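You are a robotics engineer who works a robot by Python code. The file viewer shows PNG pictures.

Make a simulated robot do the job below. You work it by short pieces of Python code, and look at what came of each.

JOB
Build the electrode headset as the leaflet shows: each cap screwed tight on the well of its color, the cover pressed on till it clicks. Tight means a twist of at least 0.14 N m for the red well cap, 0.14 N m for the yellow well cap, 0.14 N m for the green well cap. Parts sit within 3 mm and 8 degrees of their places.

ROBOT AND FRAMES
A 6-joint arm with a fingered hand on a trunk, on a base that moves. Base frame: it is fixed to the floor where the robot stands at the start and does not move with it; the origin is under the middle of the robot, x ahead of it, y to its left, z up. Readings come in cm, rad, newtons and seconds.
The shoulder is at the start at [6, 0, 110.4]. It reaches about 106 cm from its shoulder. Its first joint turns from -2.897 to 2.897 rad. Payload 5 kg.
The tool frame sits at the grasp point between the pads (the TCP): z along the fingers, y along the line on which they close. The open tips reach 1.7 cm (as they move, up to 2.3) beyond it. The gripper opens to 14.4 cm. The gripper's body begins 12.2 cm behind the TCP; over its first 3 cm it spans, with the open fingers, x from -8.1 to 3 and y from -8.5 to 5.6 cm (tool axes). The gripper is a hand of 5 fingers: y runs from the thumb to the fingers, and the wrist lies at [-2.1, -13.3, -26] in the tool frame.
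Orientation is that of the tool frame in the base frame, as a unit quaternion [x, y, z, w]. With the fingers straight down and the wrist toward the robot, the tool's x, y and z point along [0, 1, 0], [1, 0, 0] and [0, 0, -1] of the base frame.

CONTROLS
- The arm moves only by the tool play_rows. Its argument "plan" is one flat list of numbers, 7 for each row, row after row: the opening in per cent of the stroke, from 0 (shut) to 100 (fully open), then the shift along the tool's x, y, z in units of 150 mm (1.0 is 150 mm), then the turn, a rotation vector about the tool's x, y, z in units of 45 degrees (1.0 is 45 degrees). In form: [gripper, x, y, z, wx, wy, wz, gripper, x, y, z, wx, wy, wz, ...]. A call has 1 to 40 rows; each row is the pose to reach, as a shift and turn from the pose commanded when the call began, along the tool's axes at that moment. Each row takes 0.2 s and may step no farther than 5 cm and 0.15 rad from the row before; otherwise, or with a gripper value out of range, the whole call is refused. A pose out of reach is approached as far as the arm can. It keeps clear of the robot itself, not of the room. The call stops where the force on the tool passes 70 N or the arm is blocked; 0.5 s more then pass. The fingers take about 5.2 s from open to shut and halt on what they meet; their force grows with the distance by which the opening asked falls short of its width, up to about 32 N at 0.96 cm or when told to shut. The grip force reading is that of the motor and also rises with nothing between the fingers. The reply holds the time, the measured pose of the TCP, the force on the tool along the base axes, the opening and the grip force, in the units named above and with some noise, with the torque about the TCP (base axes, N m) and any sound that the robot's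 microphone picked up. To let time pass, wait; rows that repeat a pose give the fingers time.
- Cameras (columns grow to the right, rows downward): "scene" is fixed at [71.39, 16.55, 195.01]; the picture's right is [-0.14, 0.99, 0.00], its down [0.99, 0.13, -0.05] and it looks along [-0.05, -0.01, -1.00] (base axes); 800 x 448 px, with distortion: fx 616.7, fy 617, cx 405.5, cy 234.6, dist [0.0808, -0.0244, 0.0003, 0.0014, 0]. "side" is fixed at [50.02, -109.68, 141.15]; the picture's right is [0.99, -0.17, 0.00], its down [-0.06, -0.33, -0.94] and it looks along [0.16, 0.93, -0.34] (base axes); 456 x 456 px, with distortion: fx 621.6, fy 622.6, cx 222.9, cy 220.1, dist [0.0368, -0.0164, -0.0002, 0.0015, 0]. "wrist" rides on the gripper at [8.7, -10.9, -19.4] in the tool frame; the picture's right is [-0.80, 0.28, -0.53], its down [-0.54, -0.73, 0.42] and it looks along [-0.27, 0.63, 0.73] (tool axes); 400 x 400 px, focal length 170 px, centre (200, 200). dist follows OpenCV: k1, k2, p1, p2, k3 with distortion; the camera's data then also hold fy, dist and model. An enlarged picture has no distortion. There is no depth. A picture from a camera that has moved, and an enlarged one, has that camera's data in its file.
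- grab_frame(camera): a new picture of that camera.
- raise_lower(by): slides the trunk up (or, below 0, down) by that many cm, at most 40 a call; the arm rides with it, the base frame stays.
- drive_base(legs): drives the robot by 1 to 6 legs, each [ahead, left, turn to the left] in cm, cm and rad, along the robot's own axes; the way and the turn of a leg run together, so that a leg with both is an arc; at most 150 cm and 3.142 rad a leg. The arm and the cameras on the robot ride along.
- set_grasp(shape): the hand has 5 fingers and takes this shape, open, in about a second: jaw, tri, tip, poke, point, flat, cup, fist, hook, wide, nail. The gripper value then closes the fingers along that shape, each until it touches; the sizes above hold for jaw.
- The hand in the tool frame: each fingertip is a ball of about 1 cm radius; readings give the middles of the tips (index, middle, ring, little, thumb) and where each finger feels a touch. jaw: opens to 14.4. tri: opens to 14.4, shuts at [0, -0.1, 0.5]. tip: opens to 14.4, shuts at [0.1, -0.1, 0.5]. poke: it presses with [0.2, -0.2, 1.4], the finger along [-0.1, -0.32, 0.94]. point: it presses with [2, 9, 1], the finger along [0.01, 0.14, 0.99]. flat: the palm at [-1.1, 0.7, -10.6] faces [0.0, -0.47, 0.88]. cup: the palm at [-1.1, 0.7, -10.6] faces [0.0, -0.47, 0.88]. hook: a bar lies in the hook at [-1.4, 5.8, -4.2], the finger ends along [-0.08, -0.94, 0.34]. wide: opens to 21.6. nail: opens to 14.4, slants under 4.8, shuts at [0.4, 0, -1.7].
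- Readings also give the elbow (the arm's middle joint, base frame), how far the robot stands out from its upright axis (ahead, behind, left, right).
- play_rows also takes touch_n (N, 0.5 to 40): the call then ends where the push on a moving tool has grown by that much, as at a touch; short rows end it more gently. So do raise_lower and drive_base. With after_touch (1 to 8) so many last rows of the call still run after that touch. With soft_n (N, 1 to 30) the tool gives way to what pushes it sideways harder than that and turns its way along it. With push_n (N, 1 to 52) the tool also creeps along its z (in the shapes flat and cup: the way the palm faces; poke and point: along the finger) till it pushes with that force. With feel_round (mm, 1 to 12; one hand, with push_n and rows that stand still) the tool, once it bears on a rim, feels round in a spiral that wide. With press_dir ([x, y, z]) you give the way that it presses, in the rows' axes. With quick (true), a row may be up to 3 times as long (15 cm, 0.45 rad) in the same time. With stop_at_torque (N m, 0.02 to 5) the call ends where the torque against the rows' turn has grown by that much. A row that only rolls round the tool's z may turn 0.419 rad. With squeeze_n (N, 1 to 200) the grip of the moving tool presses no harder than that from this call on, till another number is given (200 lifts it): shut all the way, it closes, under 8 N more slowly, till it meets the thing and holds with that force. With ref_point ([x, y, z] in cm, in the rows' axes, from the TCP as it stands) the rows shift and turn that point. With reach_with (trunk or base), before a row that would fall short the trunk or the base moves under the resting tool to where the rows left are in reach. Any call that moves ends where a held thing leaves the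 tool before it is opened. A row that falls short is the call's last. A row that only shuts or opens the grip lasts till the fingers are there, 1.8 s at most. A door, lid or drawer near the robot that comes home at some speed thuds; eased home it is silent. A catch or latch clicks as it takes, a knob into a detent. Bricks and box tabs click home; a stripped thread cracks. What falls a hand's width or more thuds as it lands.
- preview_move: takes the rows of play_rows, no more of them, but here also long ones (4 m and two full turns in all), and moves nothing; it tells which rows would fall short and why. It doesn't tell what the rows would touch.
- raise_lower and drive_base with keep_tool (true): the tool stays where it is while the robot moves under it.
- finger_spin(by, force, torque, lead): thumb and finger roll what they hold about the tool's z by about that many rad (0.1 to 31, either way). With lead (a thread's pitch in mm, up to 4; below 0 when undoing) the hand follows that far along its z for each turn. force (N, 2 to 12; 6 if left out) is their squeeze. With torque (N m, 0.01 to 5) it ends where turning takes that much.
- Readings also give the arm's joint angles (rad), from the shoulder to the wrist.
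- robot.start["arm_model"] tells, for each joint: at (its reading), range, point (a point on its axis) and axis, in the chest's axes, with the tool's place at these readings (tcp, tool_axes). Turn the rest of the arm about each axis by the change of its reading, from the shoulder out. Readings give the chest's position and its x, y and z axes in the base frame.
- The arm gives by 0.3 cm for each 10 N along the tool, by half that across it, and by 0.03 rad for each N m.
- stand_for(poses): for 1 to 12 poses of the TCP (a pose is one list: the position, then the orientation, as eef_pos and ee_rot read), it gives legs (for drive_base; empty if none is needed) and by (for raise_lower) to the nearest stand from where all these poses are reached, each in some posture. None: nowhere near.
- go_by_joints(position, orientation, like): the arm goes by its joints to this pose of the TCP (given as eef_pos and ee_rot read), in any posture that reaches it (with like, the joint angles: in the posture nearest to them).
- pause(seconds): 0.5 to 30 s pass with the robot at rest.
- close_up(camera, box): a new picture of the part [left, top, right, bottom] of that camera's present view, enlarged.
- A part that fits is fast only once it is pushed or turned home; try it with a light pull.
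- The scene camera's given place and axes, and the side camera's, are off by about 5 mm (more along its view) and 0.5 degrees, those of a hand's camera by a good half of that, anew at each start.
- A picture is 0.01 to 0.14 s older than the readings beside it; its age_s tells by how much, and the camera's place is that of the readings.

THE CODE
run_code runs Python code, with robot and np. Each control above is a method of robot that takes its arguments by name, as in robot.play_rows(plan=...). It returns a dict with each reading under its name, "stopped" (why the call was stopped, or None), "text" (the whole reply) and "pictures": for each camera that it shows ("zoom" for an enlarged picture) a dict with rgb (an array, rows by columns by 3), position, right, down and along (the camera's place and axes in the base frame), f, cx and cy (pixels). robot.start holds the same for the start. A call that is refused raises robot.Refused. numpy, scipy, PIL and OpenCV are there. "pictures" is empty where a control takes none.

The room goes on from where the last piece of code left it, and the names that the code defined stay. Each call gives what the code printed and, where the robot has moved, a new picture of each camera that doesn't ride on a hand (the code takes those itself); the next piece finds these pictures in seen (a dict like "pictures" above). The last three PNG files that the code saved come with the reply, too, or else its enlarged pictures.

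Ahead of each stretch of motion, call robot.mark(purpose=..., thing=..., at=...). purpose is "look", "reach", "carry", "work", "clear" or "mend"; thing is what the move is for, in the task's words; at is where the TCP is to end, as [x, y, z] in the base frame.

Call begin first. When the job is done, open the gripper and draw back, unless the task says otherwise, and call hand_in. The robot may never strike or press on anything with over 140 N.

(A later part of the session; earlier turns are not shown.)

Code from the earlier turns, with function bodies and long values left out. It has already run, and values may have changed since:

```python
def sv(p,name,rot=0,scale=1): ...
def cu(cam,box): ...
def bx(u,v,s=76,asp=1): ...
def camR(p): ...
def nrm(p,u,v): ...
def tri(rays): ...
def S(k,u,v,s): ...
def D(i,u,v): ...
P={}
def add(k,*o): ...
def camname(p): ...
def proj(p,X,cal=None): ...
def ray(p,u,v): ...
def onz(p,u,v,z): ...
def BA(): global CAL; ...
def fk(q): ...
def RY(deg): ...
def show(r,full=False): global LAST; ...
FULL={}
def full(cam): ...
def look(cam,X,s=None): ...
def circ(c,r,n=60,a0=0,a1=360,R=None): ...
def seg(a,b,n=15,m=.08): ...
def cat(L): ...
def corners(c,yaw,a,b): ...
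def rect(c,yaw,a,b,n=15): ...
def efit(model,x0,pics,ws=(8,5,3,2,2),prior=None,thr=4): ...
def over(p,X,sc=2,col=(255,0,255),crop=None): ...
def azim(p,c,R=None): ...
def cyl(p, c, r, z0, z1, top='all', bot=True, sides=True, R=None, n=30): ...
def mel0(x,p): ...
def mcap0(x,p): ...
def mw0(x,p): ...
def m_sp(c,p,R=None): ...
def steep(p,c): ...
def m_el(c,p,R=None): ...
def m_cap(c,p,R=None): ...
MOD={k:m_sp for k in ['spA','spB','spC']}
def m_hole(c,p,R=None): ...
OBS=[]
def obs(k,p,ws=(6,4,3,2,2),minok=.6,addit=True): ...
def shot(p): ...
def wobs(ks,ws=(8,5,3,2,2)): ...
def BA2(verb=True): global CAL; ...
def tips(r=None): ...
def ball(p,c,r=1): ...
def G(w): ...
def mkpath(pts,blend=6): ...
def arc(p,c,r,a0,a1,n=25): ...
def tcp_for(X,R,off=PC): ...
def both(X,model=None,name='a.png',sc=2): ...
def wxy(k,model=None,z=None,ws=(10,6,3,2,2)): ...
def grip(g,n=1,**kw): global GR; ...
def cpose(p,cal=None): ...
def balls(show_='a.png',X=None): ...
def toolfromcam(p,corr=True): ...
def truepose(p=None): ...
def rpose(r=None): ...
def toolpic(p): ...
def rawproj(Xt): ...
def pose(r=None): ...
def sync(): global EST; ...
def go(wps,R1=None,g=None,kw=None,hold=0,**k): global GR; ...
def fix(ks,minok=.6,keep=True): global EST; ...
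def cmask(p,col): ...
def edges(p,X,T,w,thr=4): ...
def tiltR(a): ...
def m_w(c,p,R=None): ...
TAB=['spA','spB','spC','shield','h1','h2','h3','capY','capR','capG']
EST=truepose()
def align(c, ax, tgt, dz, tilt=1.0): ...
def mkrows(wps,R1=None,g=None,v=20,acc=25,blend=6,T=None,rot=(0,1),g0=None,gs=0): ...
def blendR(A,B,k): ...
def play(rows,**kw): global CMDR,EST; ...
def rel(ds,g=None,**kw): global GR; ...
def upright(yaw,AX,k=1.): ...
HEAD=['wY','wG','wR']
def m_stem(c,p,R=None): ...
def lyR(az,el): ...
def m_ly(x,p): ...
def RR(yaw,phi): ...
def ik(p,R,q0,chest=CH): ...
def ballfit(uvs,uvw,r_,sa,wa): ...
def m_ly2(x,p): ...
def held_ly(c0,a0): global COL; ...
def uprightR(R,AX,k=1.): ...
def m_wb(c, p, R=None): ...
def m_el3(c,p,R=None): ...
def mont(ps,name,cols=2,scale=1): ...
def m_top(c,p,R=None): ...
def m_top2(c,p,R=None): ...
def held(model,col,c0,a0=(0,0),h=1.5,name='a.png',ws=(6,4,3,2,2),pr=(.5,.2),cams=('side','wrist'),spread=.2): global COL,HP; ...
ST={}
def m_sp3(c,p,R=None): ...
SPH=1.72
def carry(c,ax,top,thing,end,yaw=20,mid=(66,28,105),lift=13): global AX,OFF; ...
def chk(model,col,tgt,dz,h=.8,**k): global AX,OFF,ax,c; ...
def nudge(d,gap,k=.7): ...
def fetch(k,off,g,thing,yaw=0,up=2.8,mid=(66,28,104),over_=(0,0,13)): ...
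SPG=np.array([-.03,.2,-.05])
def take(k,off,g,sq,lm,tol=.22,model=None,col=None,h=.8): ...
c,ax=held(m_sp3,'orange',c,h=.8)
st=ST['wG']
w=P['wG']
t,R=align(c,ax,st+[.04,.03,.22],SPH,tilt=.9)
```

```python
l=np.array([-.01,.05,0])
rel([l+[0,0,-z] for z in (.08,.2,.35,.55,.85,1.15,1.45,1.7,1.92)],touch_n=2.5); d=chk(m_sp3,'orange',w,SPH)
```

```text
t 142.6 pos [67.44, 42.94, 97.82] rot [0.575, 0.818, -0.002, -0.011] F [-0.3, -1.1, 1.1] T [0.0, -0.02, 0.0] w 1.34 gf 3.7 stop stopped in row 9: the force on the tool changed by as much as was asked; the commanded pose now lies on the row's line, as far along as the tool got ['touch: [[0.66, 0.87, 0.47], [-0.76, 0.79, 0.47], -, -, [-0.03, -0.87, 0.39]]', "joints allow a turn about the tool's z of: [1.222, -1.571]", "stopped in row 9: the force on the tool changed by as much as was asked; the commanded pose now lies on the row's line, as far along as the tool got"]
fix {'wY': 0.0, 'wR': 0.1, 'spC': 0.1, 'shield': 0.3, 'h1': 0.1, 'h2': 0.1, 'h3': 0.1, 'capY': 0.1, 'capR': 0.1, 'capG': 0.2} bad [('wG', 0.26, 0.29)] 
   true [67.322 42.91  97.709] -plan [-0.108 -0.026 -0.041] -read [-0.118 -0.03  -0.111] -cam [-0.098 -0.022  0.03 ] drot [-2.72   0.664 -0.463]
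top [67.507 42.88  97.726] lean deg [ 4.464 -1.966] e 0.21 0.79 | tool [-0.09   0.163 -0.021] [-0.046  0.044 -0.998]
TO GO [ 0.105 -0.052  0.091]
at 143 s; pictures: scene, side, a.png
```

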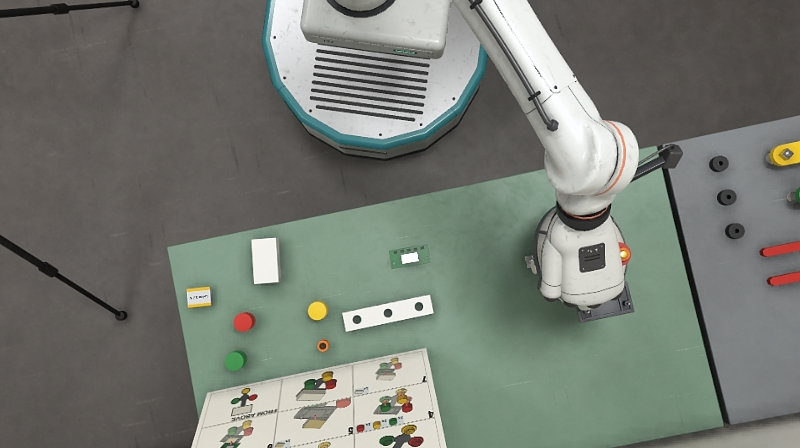

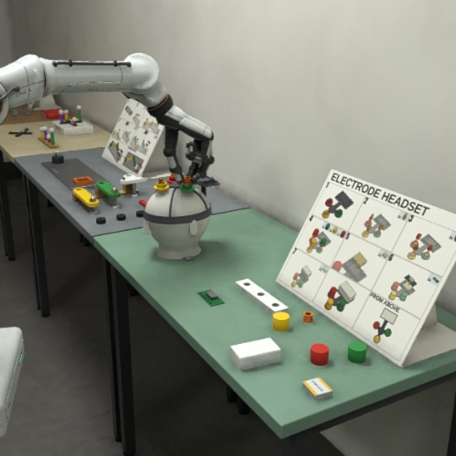

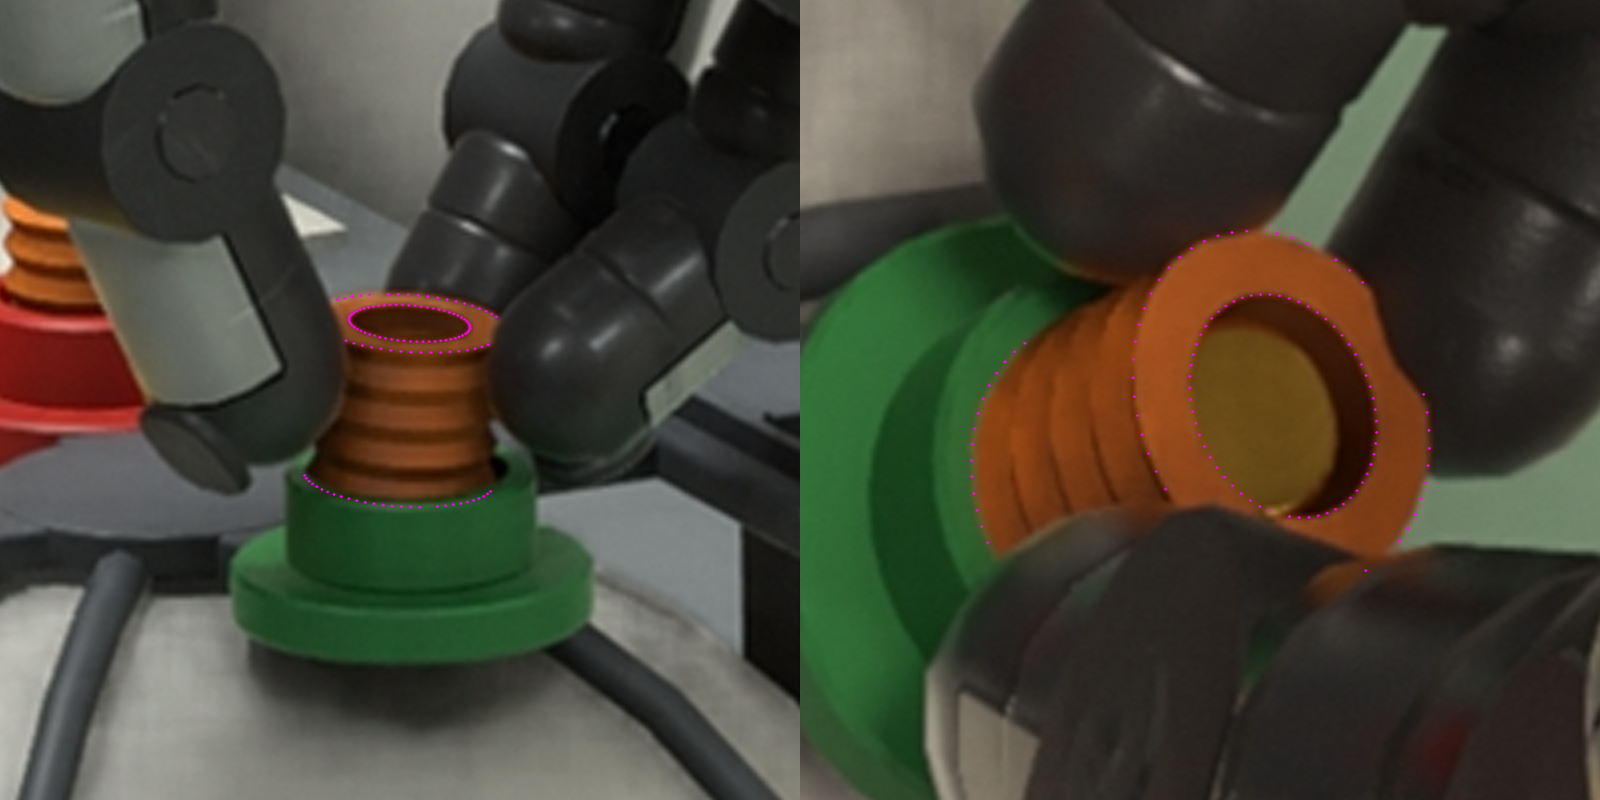

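```python
l=np.array([.12,-.06,0])
rel([l*.4+[0,0,.06],l+[0,0,.06],l,l+[0,0,-.13],l+[0,0,-.27]],touch_n=3); d=chk(m_sp3,'orange',w,SPH)
def drop_spring(w,l=(0,0,0)):
    robot.mark(purpose='clear',thing='spring',at=(EST[0]+[0,0,6]).tolist())
    rel([l],G(2.8))
    fix(HEAD+TAB,minok=.35); c,ax=held(m_sp,'orange',w+[0,0,1.05],h=.5); print(c-w)
if d[2]>.17 and np.linalg.norm(d[:2])<.09: drop_spring(w)
```

```text
t 143.8 pos [67.63, 42.69, 97.61] rot [0.575, 0.818, -0.002, -0.011] F [0.0, 0.5, 1.6] T [0.0, -0.06, -0.02] w 1.34 gf 3.8 stop None ['touch: [[0.7, 0.93, 0.43], [-0.73, 1.09, 0.97], -, -, [0.01, -0.96, 0.33]]', "joints allow a turn about the tool's z of: [1.222, -1.571]"]
fix {'wY': 0.1, 'wR': 0.1, 'spC': 0.0, 'shield': 0.3, 'h1': 0.1, 'h2': 0.1, 'h3': 0.1, 'capY': 0.1, 'capR': 0.1, 'capG': 0.2} bad [('wG', 0.36, 0.34)] 
   true [67.431 42.826 97.594] -plan [-0.011 -0.024  0.155] -read [-0.199  0.136 -0.016] -cam [-0.037 -0.028  0.052] drot [-0.049 -0.769  0.038]
top [67.588 42.855 97.581] lean deg [3.029 0.099] e 0.21 0.67 | tool [-0.026  0.157  0.01 ] [-0.004  0.033 -0.999]
TO GO [-0.019  0.035  0.24 ]
t 145.2 pos [67.38, 42.77, 97.45] rot [0.575, 0.818, -0.002, -0.011] F [-0.3, -0.4, 0.9] T [0.0, 0.01, -0.01] w 2.82 gf 0.0 stop None ['mean force: [0.07, 0.25, 0.99]', "joints allow a turn about the tool's z of: [1.222, -1.571]"]
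fix {'wY': 0.1, 'wG': 0.2, 'wR': 0.1, 'shield': 0.3, 'h1': 0.1, 'h2': 0.1, 'h3': 0.1, 'capY': 0.0, 'capR': 0.1, 'capG': 0.2} bad [('spC', 0.64, 0.45)] 
   true [67.403 42.79  97.432] -plan [-0.029 -0.036 -0.163] -read [ 0.023  0.02  -0.018] -cam [-0.076 -0.165  0.012] drot [-0.182  0.62  -0.142]
top [67.494 42.894 97.103] lean deg [ 0.45  -0.386] e 0.17 0.73 | tool [0.063 0.127 0.327] [ 0.003 -0.012 -1.   ]
[0.016 0.007 1.   ]
at 145 s; pictures: scene, side, a.png
```

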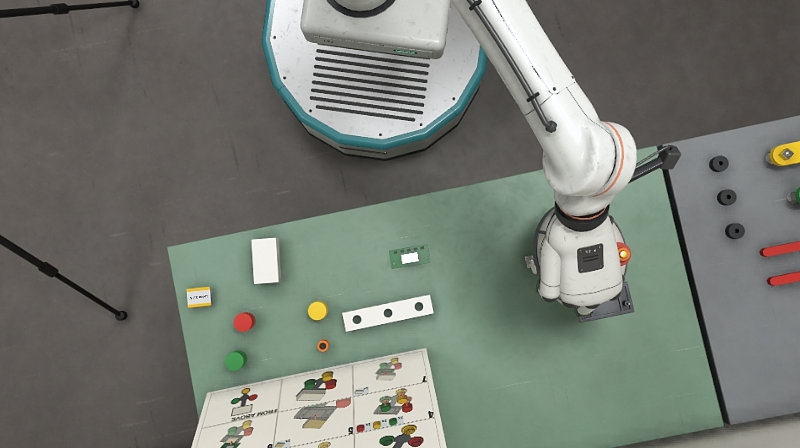

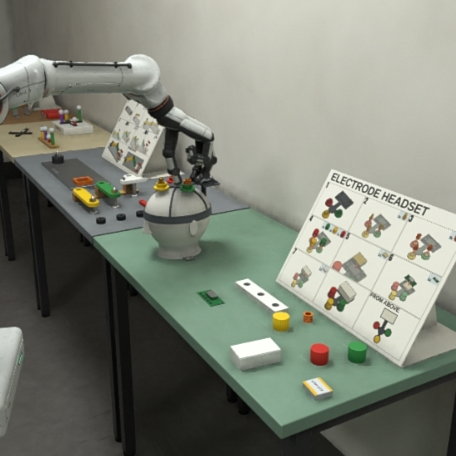

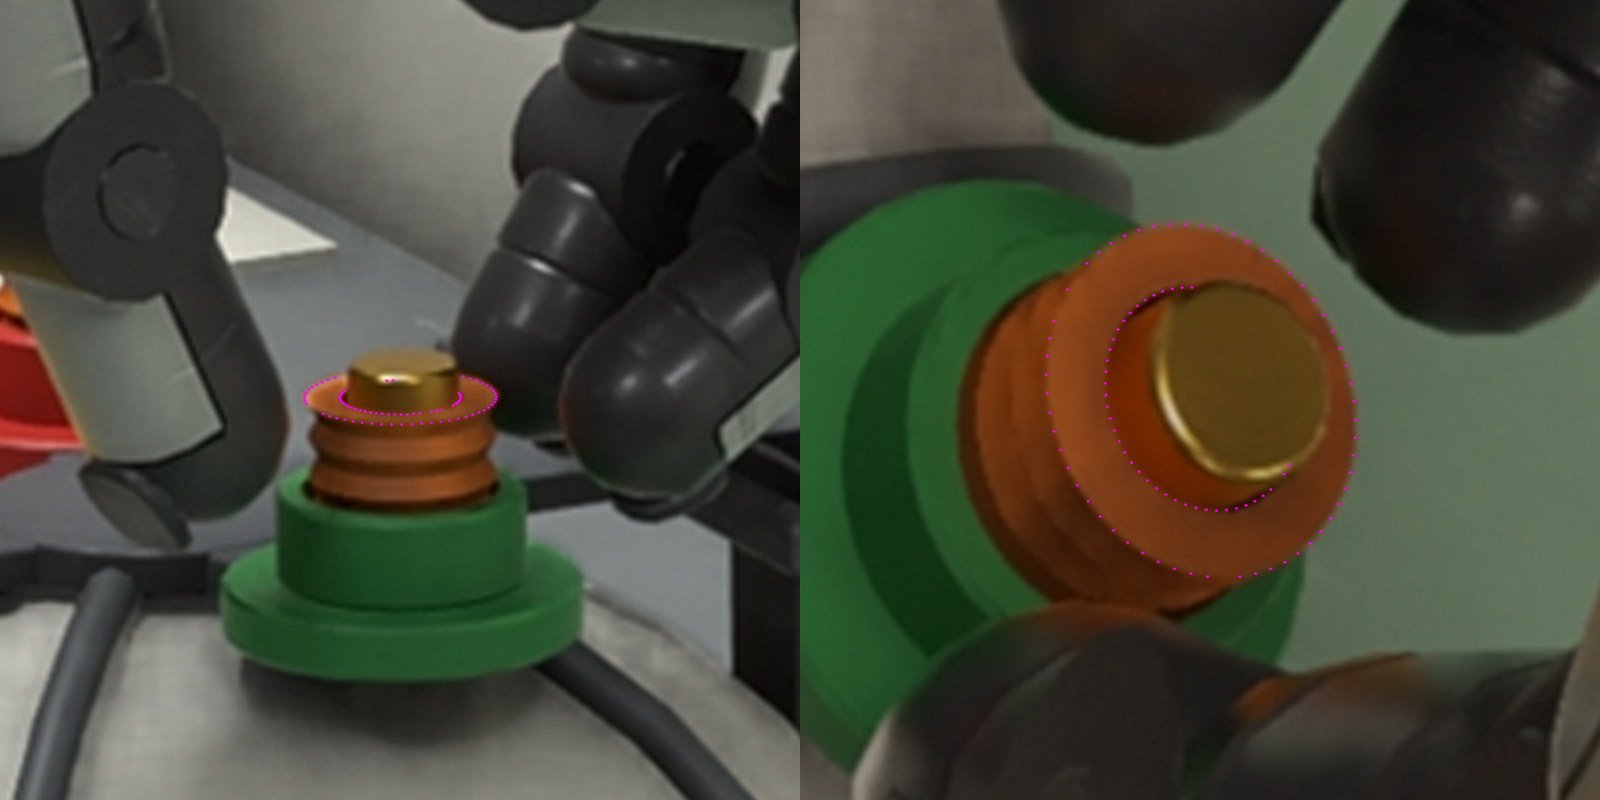

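```python
zs=cu('side',[270,160,456,370]); zc=cu('scene',[185,335,455,448])
LF=[tri([ray(zs,a/2,b/2),ray(zc,800-u/1.5,448-v/1.5)]) for (a,b),(u,v) in [((344,93),(59,35)),((117,525),(128,526)),((662,895),(1101,332))]]
print(LF); LF=[l[0] for l in LF]; LN=np.cross(LF[2]-LF[1],LF[0]-LF[1]); LN/=np.linalg.norm(LN); LN*=np.sign(LN[2]); print(LN)
def handpts(g):
    h=(g-3)/2
    return [([1.2,2.45+h,.3],1.2),([-1.2,2.45+h,.3],1.2),([-1.4,4.9+h,-1.3],1.45),([-1.6,6.7+.6*h,-4.8],1.55),([1,4.2+h,-2.2],1.45),([0,-2.55-h,.25],1.25),([0,-3.8-h*.8,-2.3],1.5),([-6.2,3.6,-5.3],1.5),([-3.8,4.2,-4.5],1.5),([-6,.6,-5.5],1.5)]
def clear(k,off,g,yaw,obst):
    R=RY(yaw); t=tcp_for(P[k],R,off); H=[(t+R@np.array(v),r) for v,r in handpts(g)]
    o={'leaf':min((x-LF[1])@LN-r for x,r in H)}
    for kk,rad in obst:
        o[kk]=min(np.hypot(max(0,np.linalg.norm((x-P[kk])[:2])-rad),max(0,x[2]-P[kk][2]))-r for x,r in H)
    return {a:round(float(b),1) for a,b in o.items()}
for yaw in (0,-20,-35,-50,-65):
    print(yaw,'spC',clear('spC',SPG,3,yaw,[('capY',1.72),('h1',3.1)]),'capG',clear('capG',np.array([0,.1,-.5]),4.6,yaw,[('capR',1.72)]),ik(P['capG'],RY(yaw),[.2,.6,0,1.3,-.3,.7,0])[0].round(2))
```

```text
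[(array([ 99.196,  26.167, 100.013]), [np.float64(0.024539406062486366), np.float64(0.02453940606247292)]), (array([86.228, 22.813, 76.642]), [np.float64(0.0613832130145499), np.float64(0.061383213014530535)]), (array([ 99.887, -16.948,  76.679]), [np.float64(0.11490894602718194), np.float64(0.11490894602715754)])]
[-0.821 -0.282  0.496]
0 spC {'leaf': 0.1, 'capY': 0.3, 'h1': 2.0} capG {'leaf': 0.2, 'capR': 0.6} [ 0.22  0.72  0.    1.17  0.04  0.72 -0.55]
-20 spC {'leaf': 0.7, 'capY': 1.3, 'h1': 1.3} capG {'leaf': 1.0, 'capR': 0.8} [ 0.15  0.7   0.    1.22 -0.39  0.7   0.16]
-35 spC {'leaf': 1.0, 'capY': 2.2, 'h1': 1.0} capG {'leaf': 1.4, 'capR': 1.5} [ 0.1   0.72  0.    1.18 -0.69  0.84  0.57]
-50 spC {'leaf': 1.3, 'capY': 3.1, 'h1': 0.9} capG {'leaf': 1.9, 'capR': 2.5} [ 0.05  0.78  0.    1.08 -0.88  1.06  0.82]
-65 spC {'leaf': 1.7, 'capY': 2.9, 'h1': 1.2} capG {'leaf': 2.5, 'capR': 3.4} [ 0.02  0.88  0.    0.91 -1.02  1.33  0.96]
at 145 s; pictures: 1366_zoom.png, 1367_zoom.png
```

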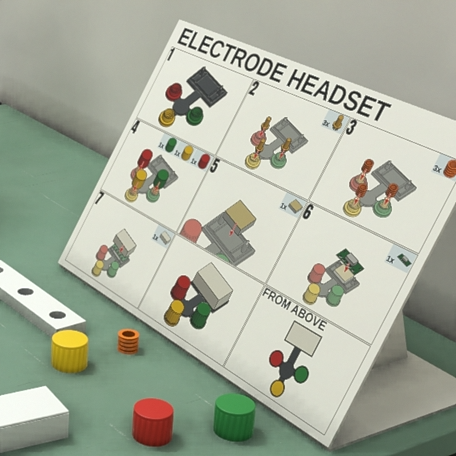

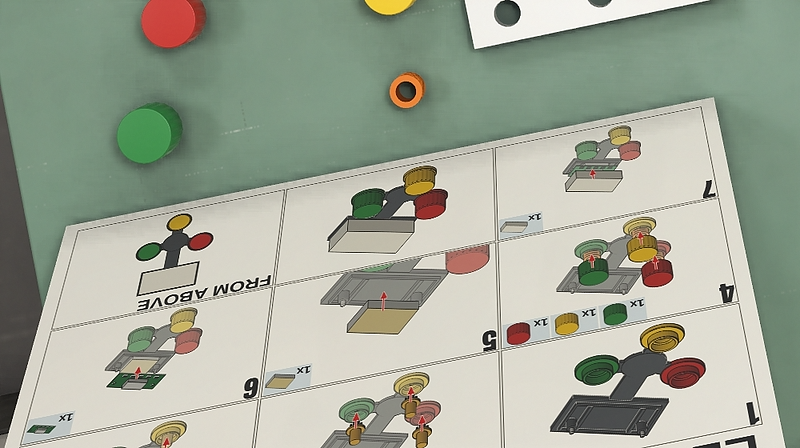

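```python
ok=fetch('spC',SPG,2.9,'spring',-42,up=3.2,mid=(70,27,104),over_=(-2,0,13)); print(ok)
sv(look('scene',P['spC']+[2,-3,3],110),'b.png',scale=1.5)
```

```text
('spC', 'side', [-0.01, -0.01], 0.15, 0.98, True) ('spC', 'scene', [-0.0, 0.0], 0.14, 1.0, True)
t 149.2 pos [88.57, 3.69, 81.17] rot [0.913, 0.407, 0.003, 0.0] F [-0.7, 0.0, 0.4] T [0.03, -0.01, 0.01] w 2.96 gf 0.0 stop None ["joints allow a turn about the tool's z of: [0.873, -2.094]"]
('spC', 'side', [-0.01, -0.01], 0.18, 0.98, True)
fix {'spC': 1.0, 'h1': 0.1, 'h2': 0.4, 'capY': 0.8, 'cover': 0.6} bad [('capR', 0.57, 0.11), ('capG', 0.4, 0.07)] 
   true [88.423  3.827 81.13 ] -plan [0.274 0.251 0.127] -read [-0.147  0.137 -0.04 ] -cam [-0.099  0.26   0.041] drot [ 2.609 -3.216  2.07 ]
in tool [-0.406  0.166  3.276]
True
at 149 s; pictures: scene, side, a.png, b.png
```

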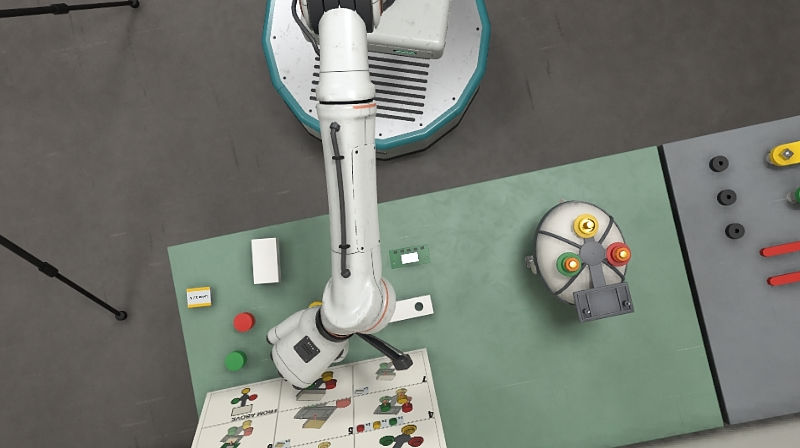

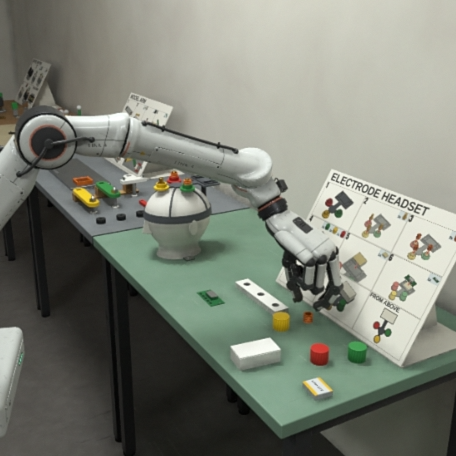

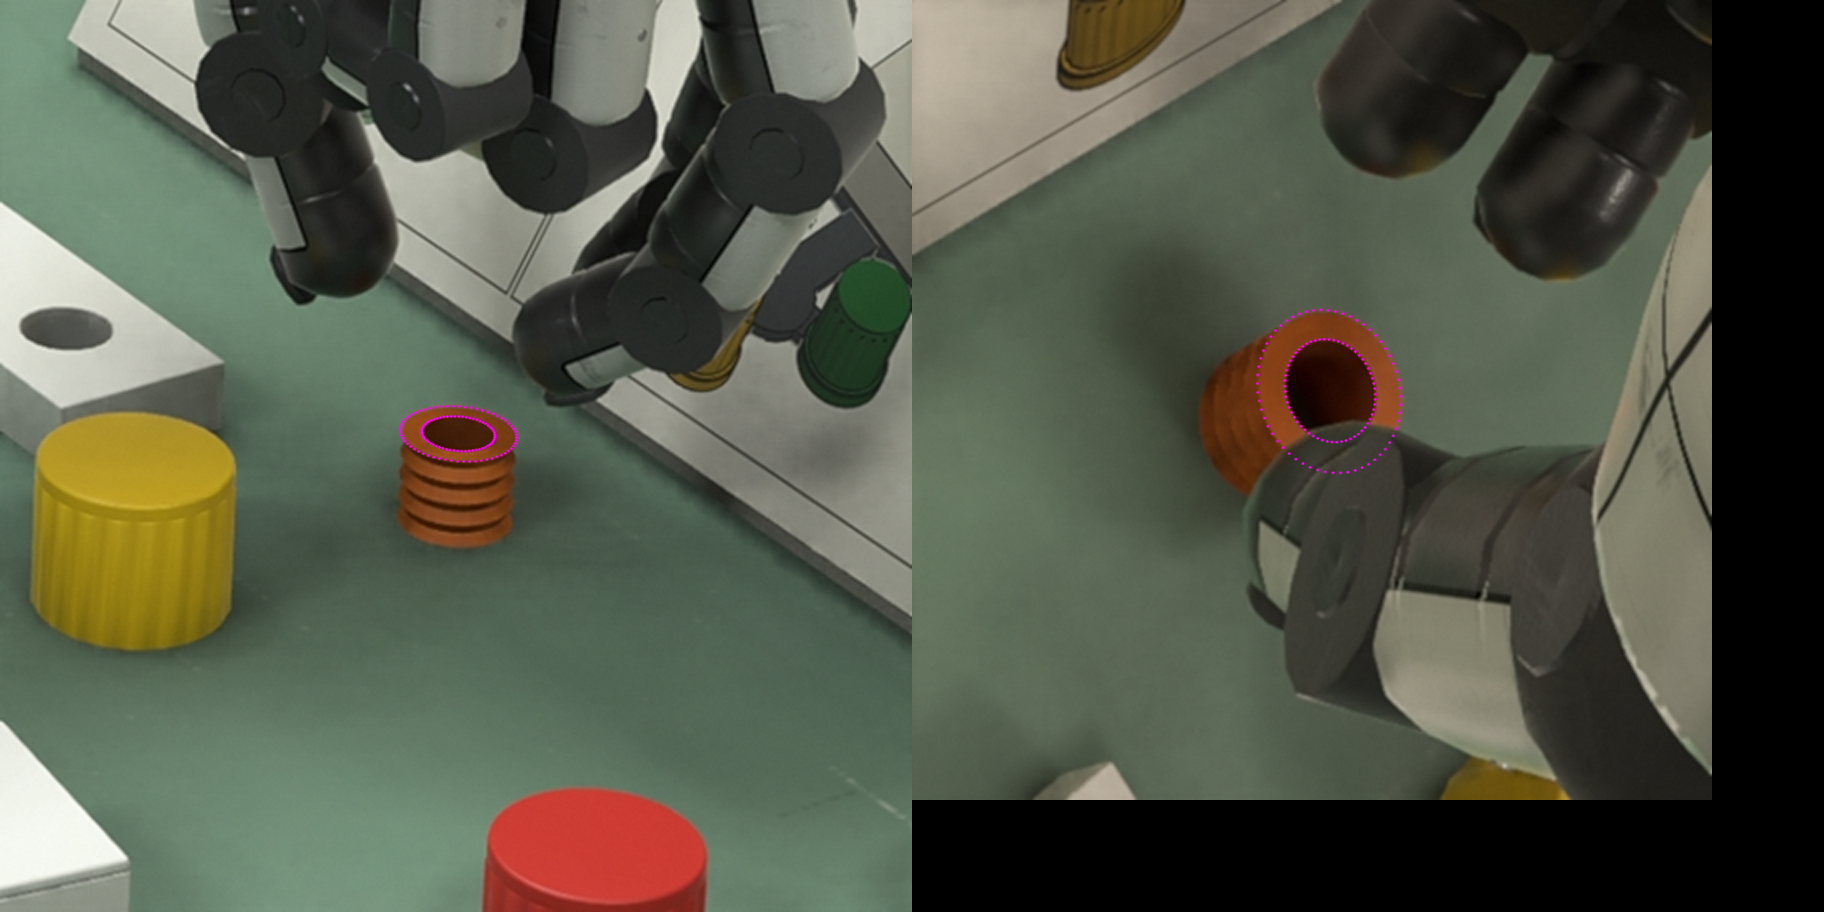

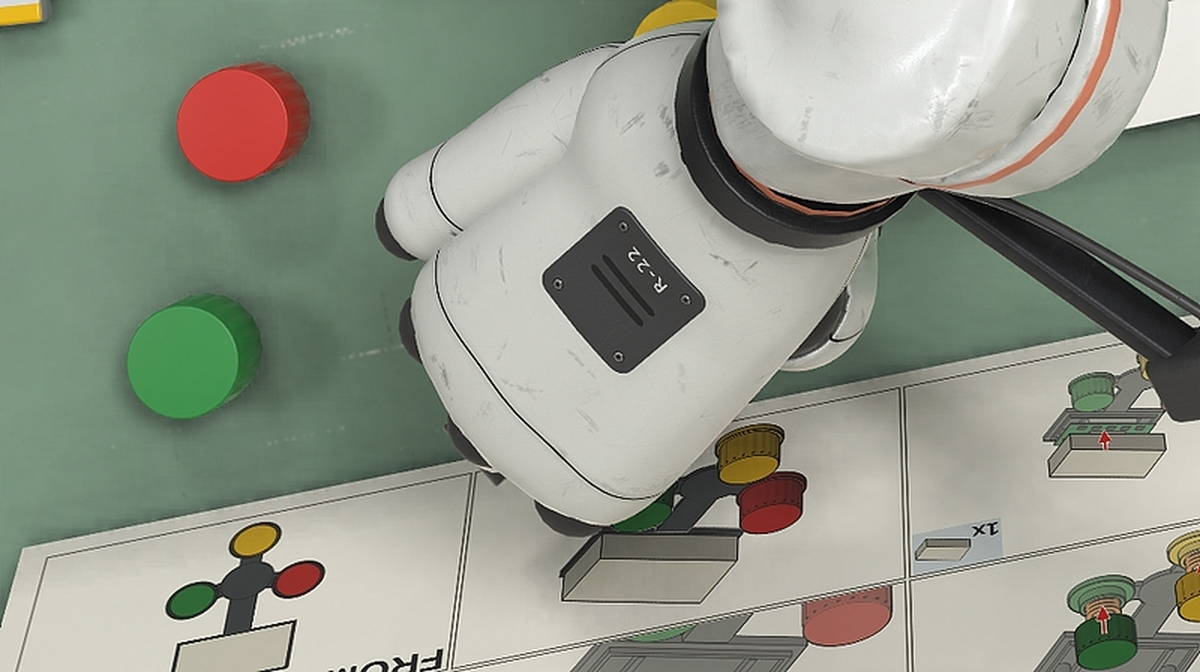

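```python
SHN=np.array([.12,.12,.12,.003,.003,.003])
c,ax=take('spC',SPG,2.55,4,['spC','h1','h2','h3','capY','cover','shield'],model=m_sp3,col='orange')
```

```text
t 151.1 pos [88.09, 3.5, 77.81] rot [0.913, 0.407, 0.002, 0.0] F [0.3, -0.6, 0.2] T [0.0, -0.05, 0.01] w 2.75 gf 0.1 stop None ["joints allow a turn about the tool's z of: [0.873, -0.698]"]
fix {'spC': 0.4, 'h1': 0.3, 'h2': 0.3, 'cover': 0.3} bad [('capY', 0.46, 0.42)] 
   true [88.048  3.6   77.8  ] -plan [-0.17  -0.038 -0.003] -read [-0.042  0.1   -0.01 ] -cam [-0.147  0.249  0.054] drot [-0.464  2.548  0.831]
err [ 0.049  0.091 -0.004] [[1.31, 2.21, 0.51], [-1.27, 2.18, 0.48], [-3.46, -0.95, -7.92], [-5.19, -1.19, -8.76], [0.07, -2.44, 0.37]]
t 152.6 pos [88.08, 3.5, 77.83] rot [0.913, 0.407, 0.002, 0.0] F [0.5, 0.3, 0.7] T [-0.01, 0.02, -0.02] w 1.31 gf 3.0 stop None ['mean force: [0.04, 0.02, 0.18]', 'touch: [[0.57, 1.02, 0.63], [-0.54, 0.91, 0.5], -, -, [0.1, -0.78, 0.41]]', "joints allow a turn about the tool's z of: [0.873, -0.698]"]
[[1.21, 1.65, 0.64], [-1.2, 1.49, 0.47], [-3.54, -1.03, -8.44], [-5.05, -1.11, -9.3], [-0.01, -1.78, 0.36]]
fix {'h1': 0.4, 'h2': 0.1, 'capY': 0.4, 'cover': 0.2} bad [] 
   true [88.03   3.588 77.751] -plan [-0.018 -0.012 -0.049] -read [-0.05   0.088 -0.079] -cam [-0.154  0.24  -0.007] drot [-0.855  0.417  0.11 ]
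top [88.254  3.518 77.85 ] lean deg [0.31  0.331] e 0.28 0.77 | tool [ 0.098  0.213 -0.099] [ 0.007 -0.001 -1.   ]
at 153 s; pictures: scene, side, a.png
```

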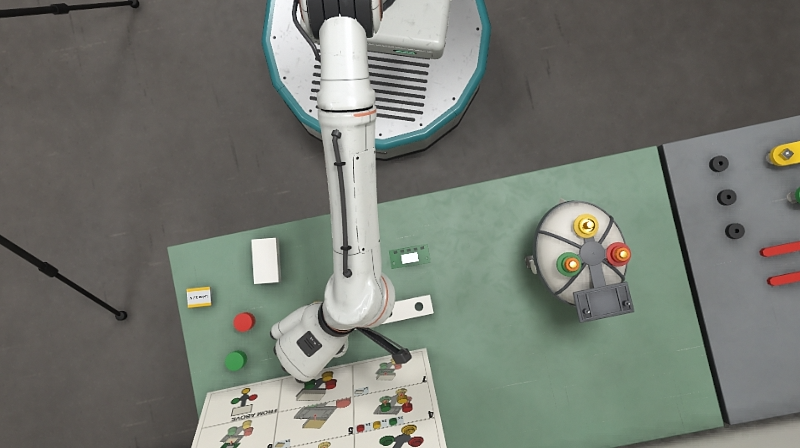

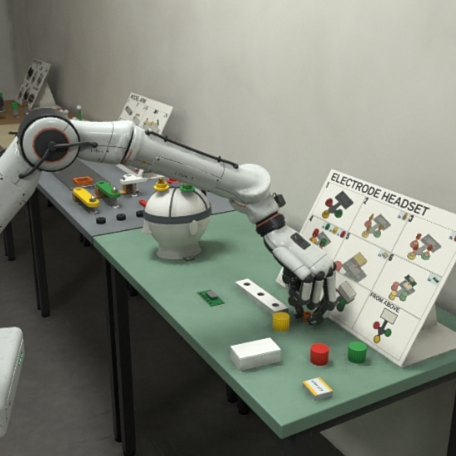

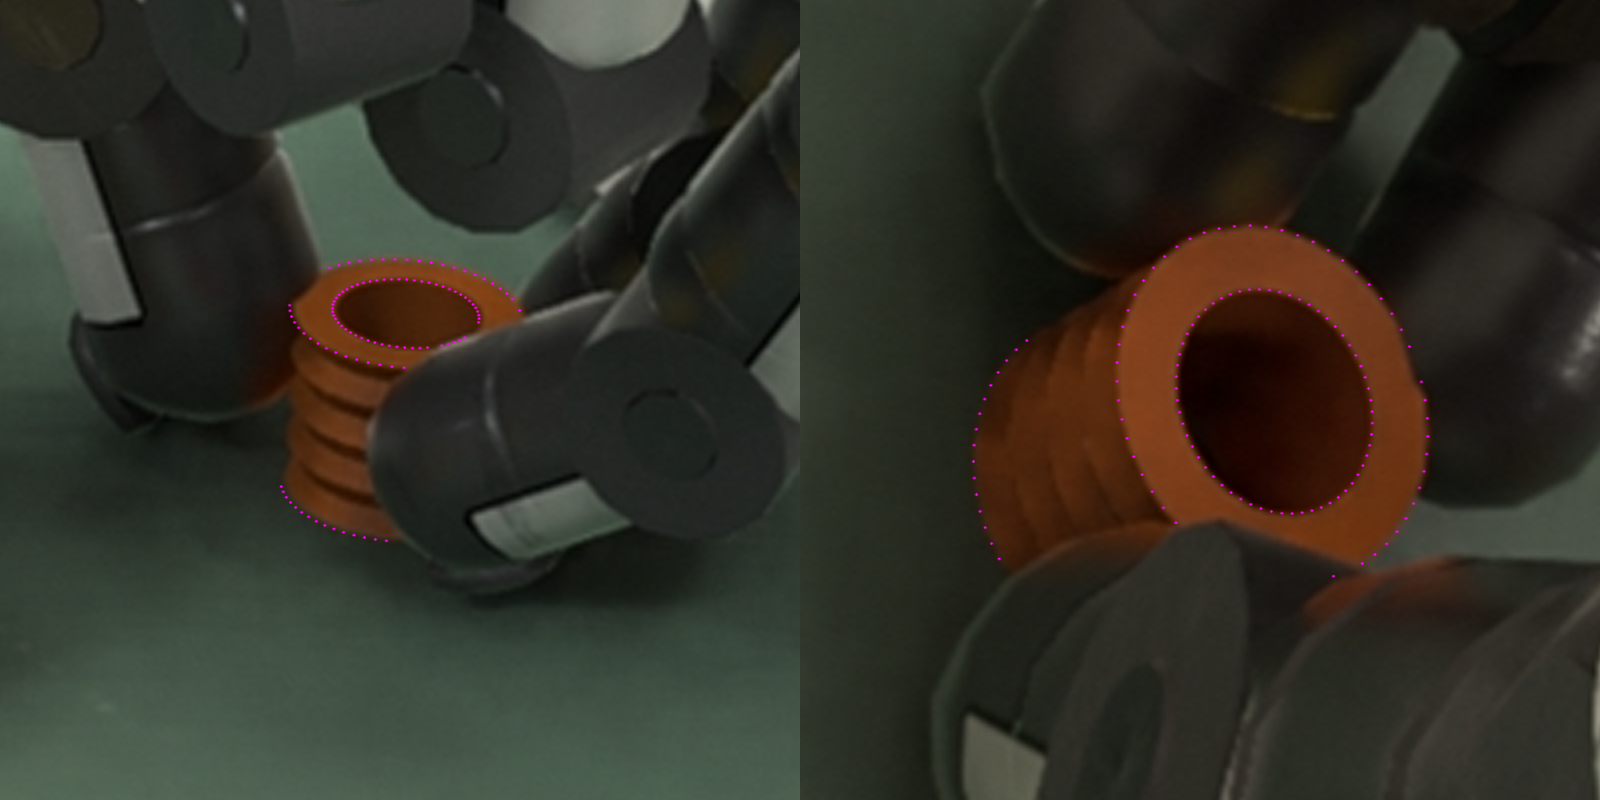

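```python
st=ST['wY']; w=P['wY']
carry(c,ax,st+[0,0,SPH+.9],'spring',2.7,mid=(69,25,105),lift=15)
d=chk(m_sp3,'orange',st,SPH)
```

```text
t 156.9 pos [60.89, 44.37, 100.06] rot [0.572, 0.82, -0.001, -0.004] F [0.2, -0.2, 0.9] T [0.0, -0.01, -0.01] w 1.24 gf 4.0 stop None ['touch: [[0.7, 1.05, 0.51], [-0.63, 0.89, 0.47], -, -, [0.21, -0.9, 0.38]]', "joints allow a turn about the tool's z of: [1.396, -1.92]"]
fix {'wY': 0.1, 'wR': 0.1, 'shield': 0.1, 'h1': 0.0, 'h2': 0.0, 'h3': 0.0, 'capY': 0.1, 'capR': 0.0, 'capG': 0.1} bad [('wG', 0.2, 0.23)] 
   true [60.735 44.481 99.946] -plan [-0.057 -0.089 -0.106] -read [-0.155  0.111 -0.114] -cam [-0.028 -0.047  0.007] drot [-1.642  1.866  0.622]
top [ 60.918  44.68  100.01 ] lean deg [ 0.336 -0.583] e 0.2 0.84 | tool [ 0.124  0.239 -0.066] [-0.009 -0.004 -1.   ]
TO GO [ 0.051  0.038 -0.759]
at 157 s; pictures: scene, side, a.png
```

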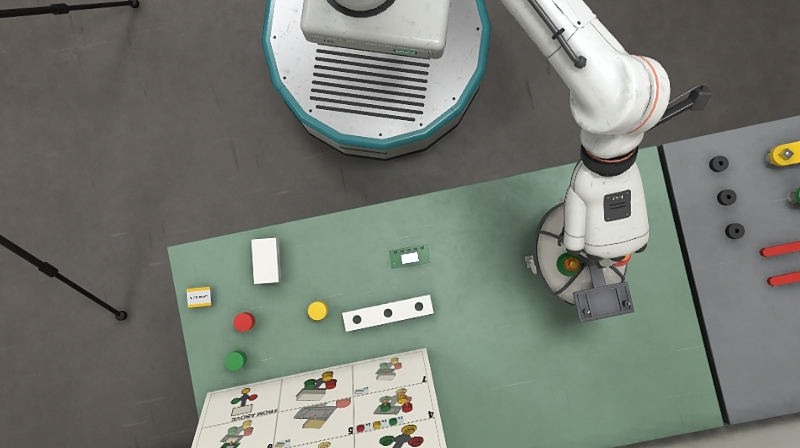

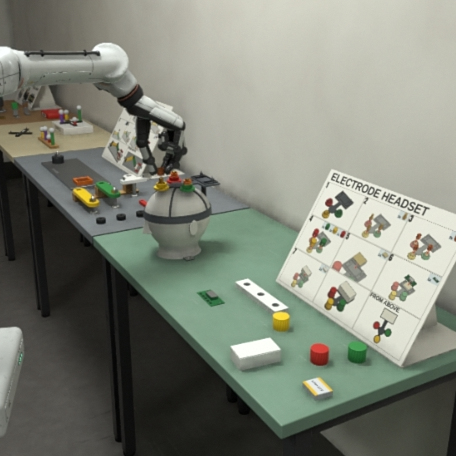

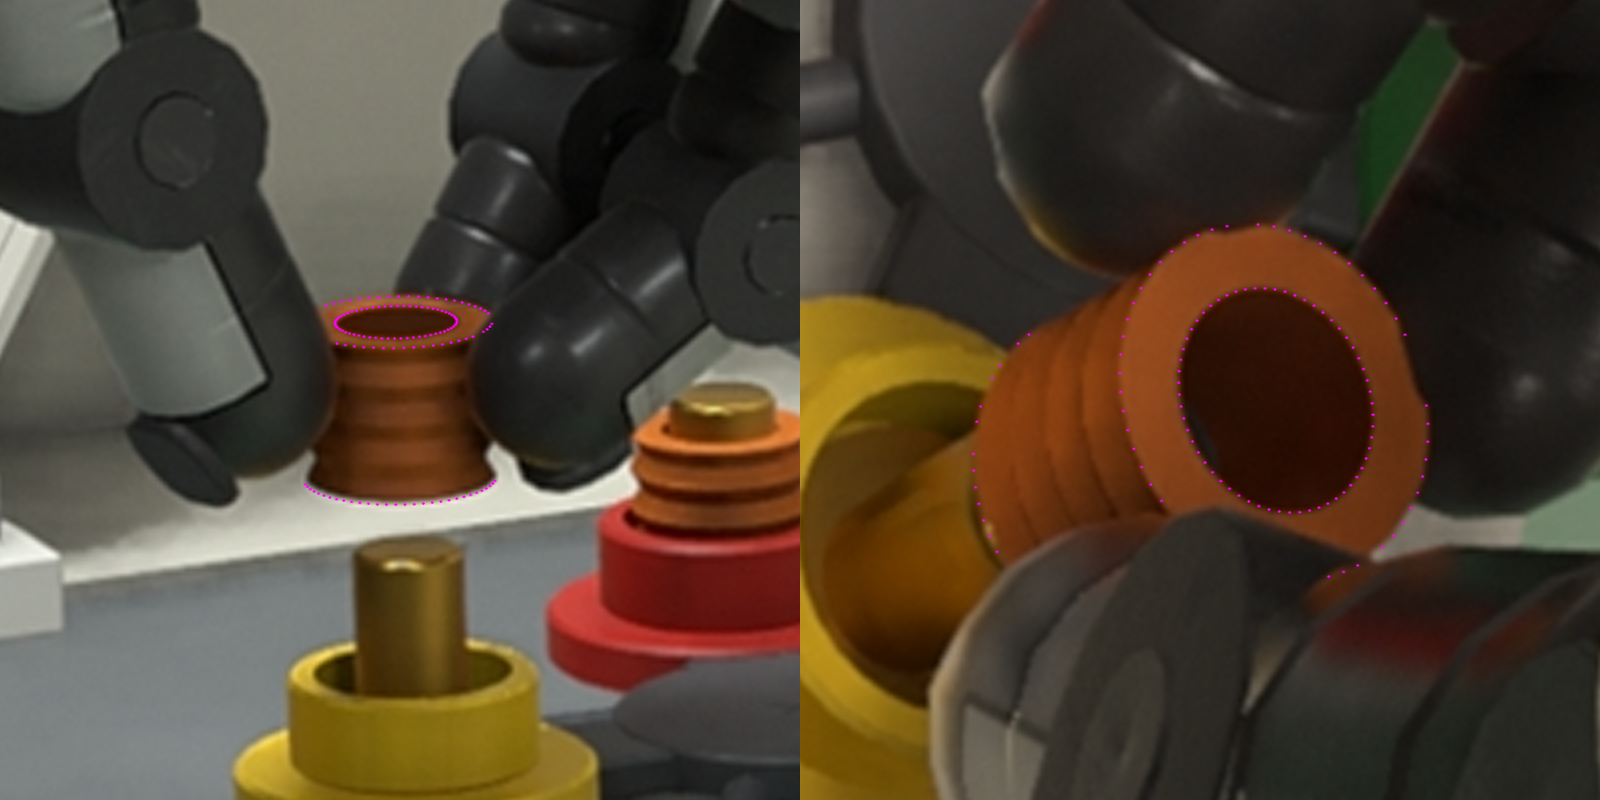

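```python
l=np.array([.06,.05,0]); l2=np.array([.09,.12,0])
zs_=(.15,.4,.62,.8,1.0,1.3,1.6,1.9,2.12,2.3,2.43)
rel([(l if z<1.1 else l2)+[0,0,-z] for z in zs_],touch_n=2.5); d=chk(m_sp3,'orange',w,SPH)
if d[2]>.15 and np.linalg.norm(d[:2])<.09: drop_spring(w)
```

```text
t 160.1 pos [60.82, 44.54, 97.64] rot [0.574, 0.819, -0.001, -0.003] F [0.3, -0.5, 1.2] T [-0.02, -0.04, -0.02] w 1.24 gf 4.3 stop stopped in row 11: the force on the tool changed by as much as was asked; the commanded pose now lies on the row's line, as far along as the tool got ['touch: [[0.69, 1.08, 0.5], [-0.5, 0.91, 0.51], -, -, [0.32, -0.81, 0.49]]', "joints allow a turn about the tool's z of: [1.396, -2.094]", "stopped in row 11: the force on the tool changed by as much as was asked; the commanded pose now lies on the row's line, as far along as the tool got"]
fix {'wY': 0.1, 'wR': 0.1, 'shield': 0.1, 'h1': 0.1, 'h2': 0.1, 'h3': 0.1, 'capY': 0.2, 'capR': 0.1, 'capG': 0.2} bad [('wG', 0.17, 0.11)] 
   true [60.726 44.573 97.63 ] -plan [-0.093  0.01   0.004] -read [-0.094  0.033 -0.01 ] -cam [-0.093 -0.013  0.018] drot [-0.888 -0.554  0.721]
top [60.944 44.825 97.748] lean deg [1.705 1.821] e 0.22 0.81 | tool [ 0.162  0.29  -0.119] [ 0.023  0.034 -0.999]
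TO GO [0.08  0.054 0.073]
at 160 s; pictures: scene, side, a.png
```

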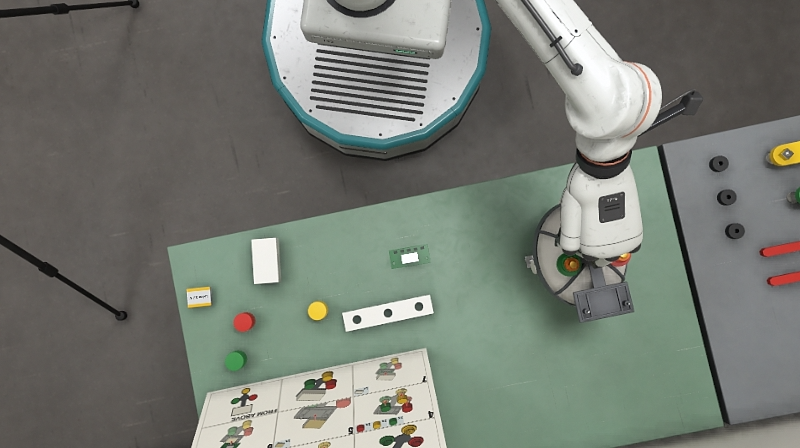

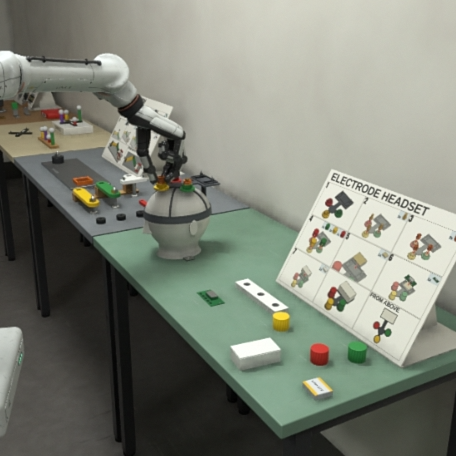

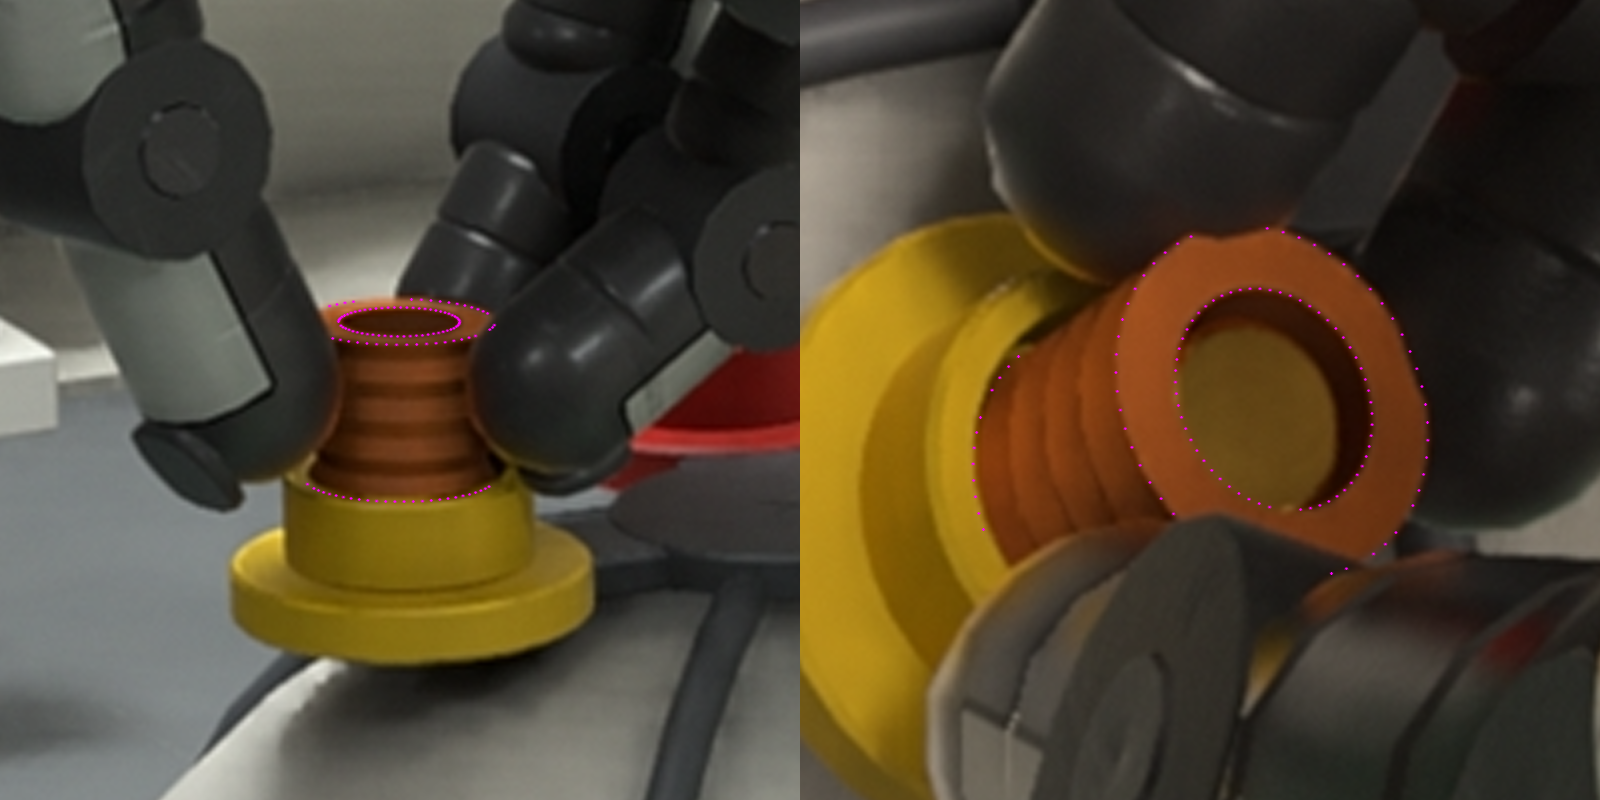

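```python
l=np.array([.09,.07,0])
rel([l*.4+[0,0,.06],l+[0,0,.06],l,l+[0,0,-.1],l+[0,0,-.2]],touch_n=3); d=chk(m_sp3,'orange',w,SPH)
if d[2]>.14 and np.linalg.norm(d[:2])<.09: drop_spring(w,(0,0,.05))
```

```text
t 161.8 pos [60.98, 44.48, 97.54] rot [0.574, 0.819, 0.0, -0.002] F [-0.2, -0.3, 1.4] T [0.02, -0.01, 0.0] w 1.26 gf 4.5 stop stopped in row 5: the force on the tool changed by as much as was asked; the commanded pose now lies on the row's line, as far along as the tool got ['touch: [[0.66, 1.01, 0.47], [-0.64, 0.89, 0.89], -, -, [0.19, -0.73, 0.43]]', "joints allow a turn about the tool's z of: [1.396, -2.094]", "stopped in row 5: the force on the tool changed by as much as was asked; the commanded pose now lies on the row's line, as far along as the tool got"]
fix {'wY': 0.1, 'wR': 0.0, 'h1': 0.1, 'h2': 0.1, 'h3': 0.1, 'capY': 0.2, 'capR': 0.1, 'capG': 0.2} bad [('wG', 0.34, 0.08), ('shield', 0.63, 1.0)] 
   true [60.886 44.631 97.57 ] -plan [-0.065  0.023  0.004] -read [-0.094  0.151  0.03 ] -cam [-0.036 -0.106 -0.021] drot [-0.543  1.329  0.216]
top [61.054 44.835 97.64 ] lean deg [0.387 0.365] e 0.21 0.73 | tool [ 0.134  0.228 -0.071] [ 0.007  0.004 -1.   ]
TO GO [-0.069  0.     0.183]
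t 163.3 pos [61.05, 44.6, 97.62] rot [0.574, 0.819, -0.001, -0.003] F [-0.4, -0.5, 0.1] T [0.02, -0.05, 0.02] w 2.8 gf 0.0 stop None ["joints allow a turn about the tool's z of: [1.396, -2.094]"]
fix {'wY': 0.1, 'wR': 0.0, 'shield': 0.2, 'h1': 0.1, 'h2': 0.1, 'h3': 0.1, 'capY': 0.1, 'capR': 0.0, 'capG': 0.2} bad [('wG', 0.64, 0.16)] 
   true [60.969 44.637 97.563] -plan [ 0.084  0.006 -0.057] -read [-0.081  0.037 -0.057] -cam [ 0.011  0.019 -0.011] drot [-0.126  0.915 -0.058]
top [61.018 44.878 97.101] lean deg [-0.338  0.048] e 0.17 0.72 | tool [0.208 0.131 0.461] [ 0.006 -0.011 -1.   ]
[0.045 0.054 0.998]
at 163 s; pictures: scene, side, a.png
```

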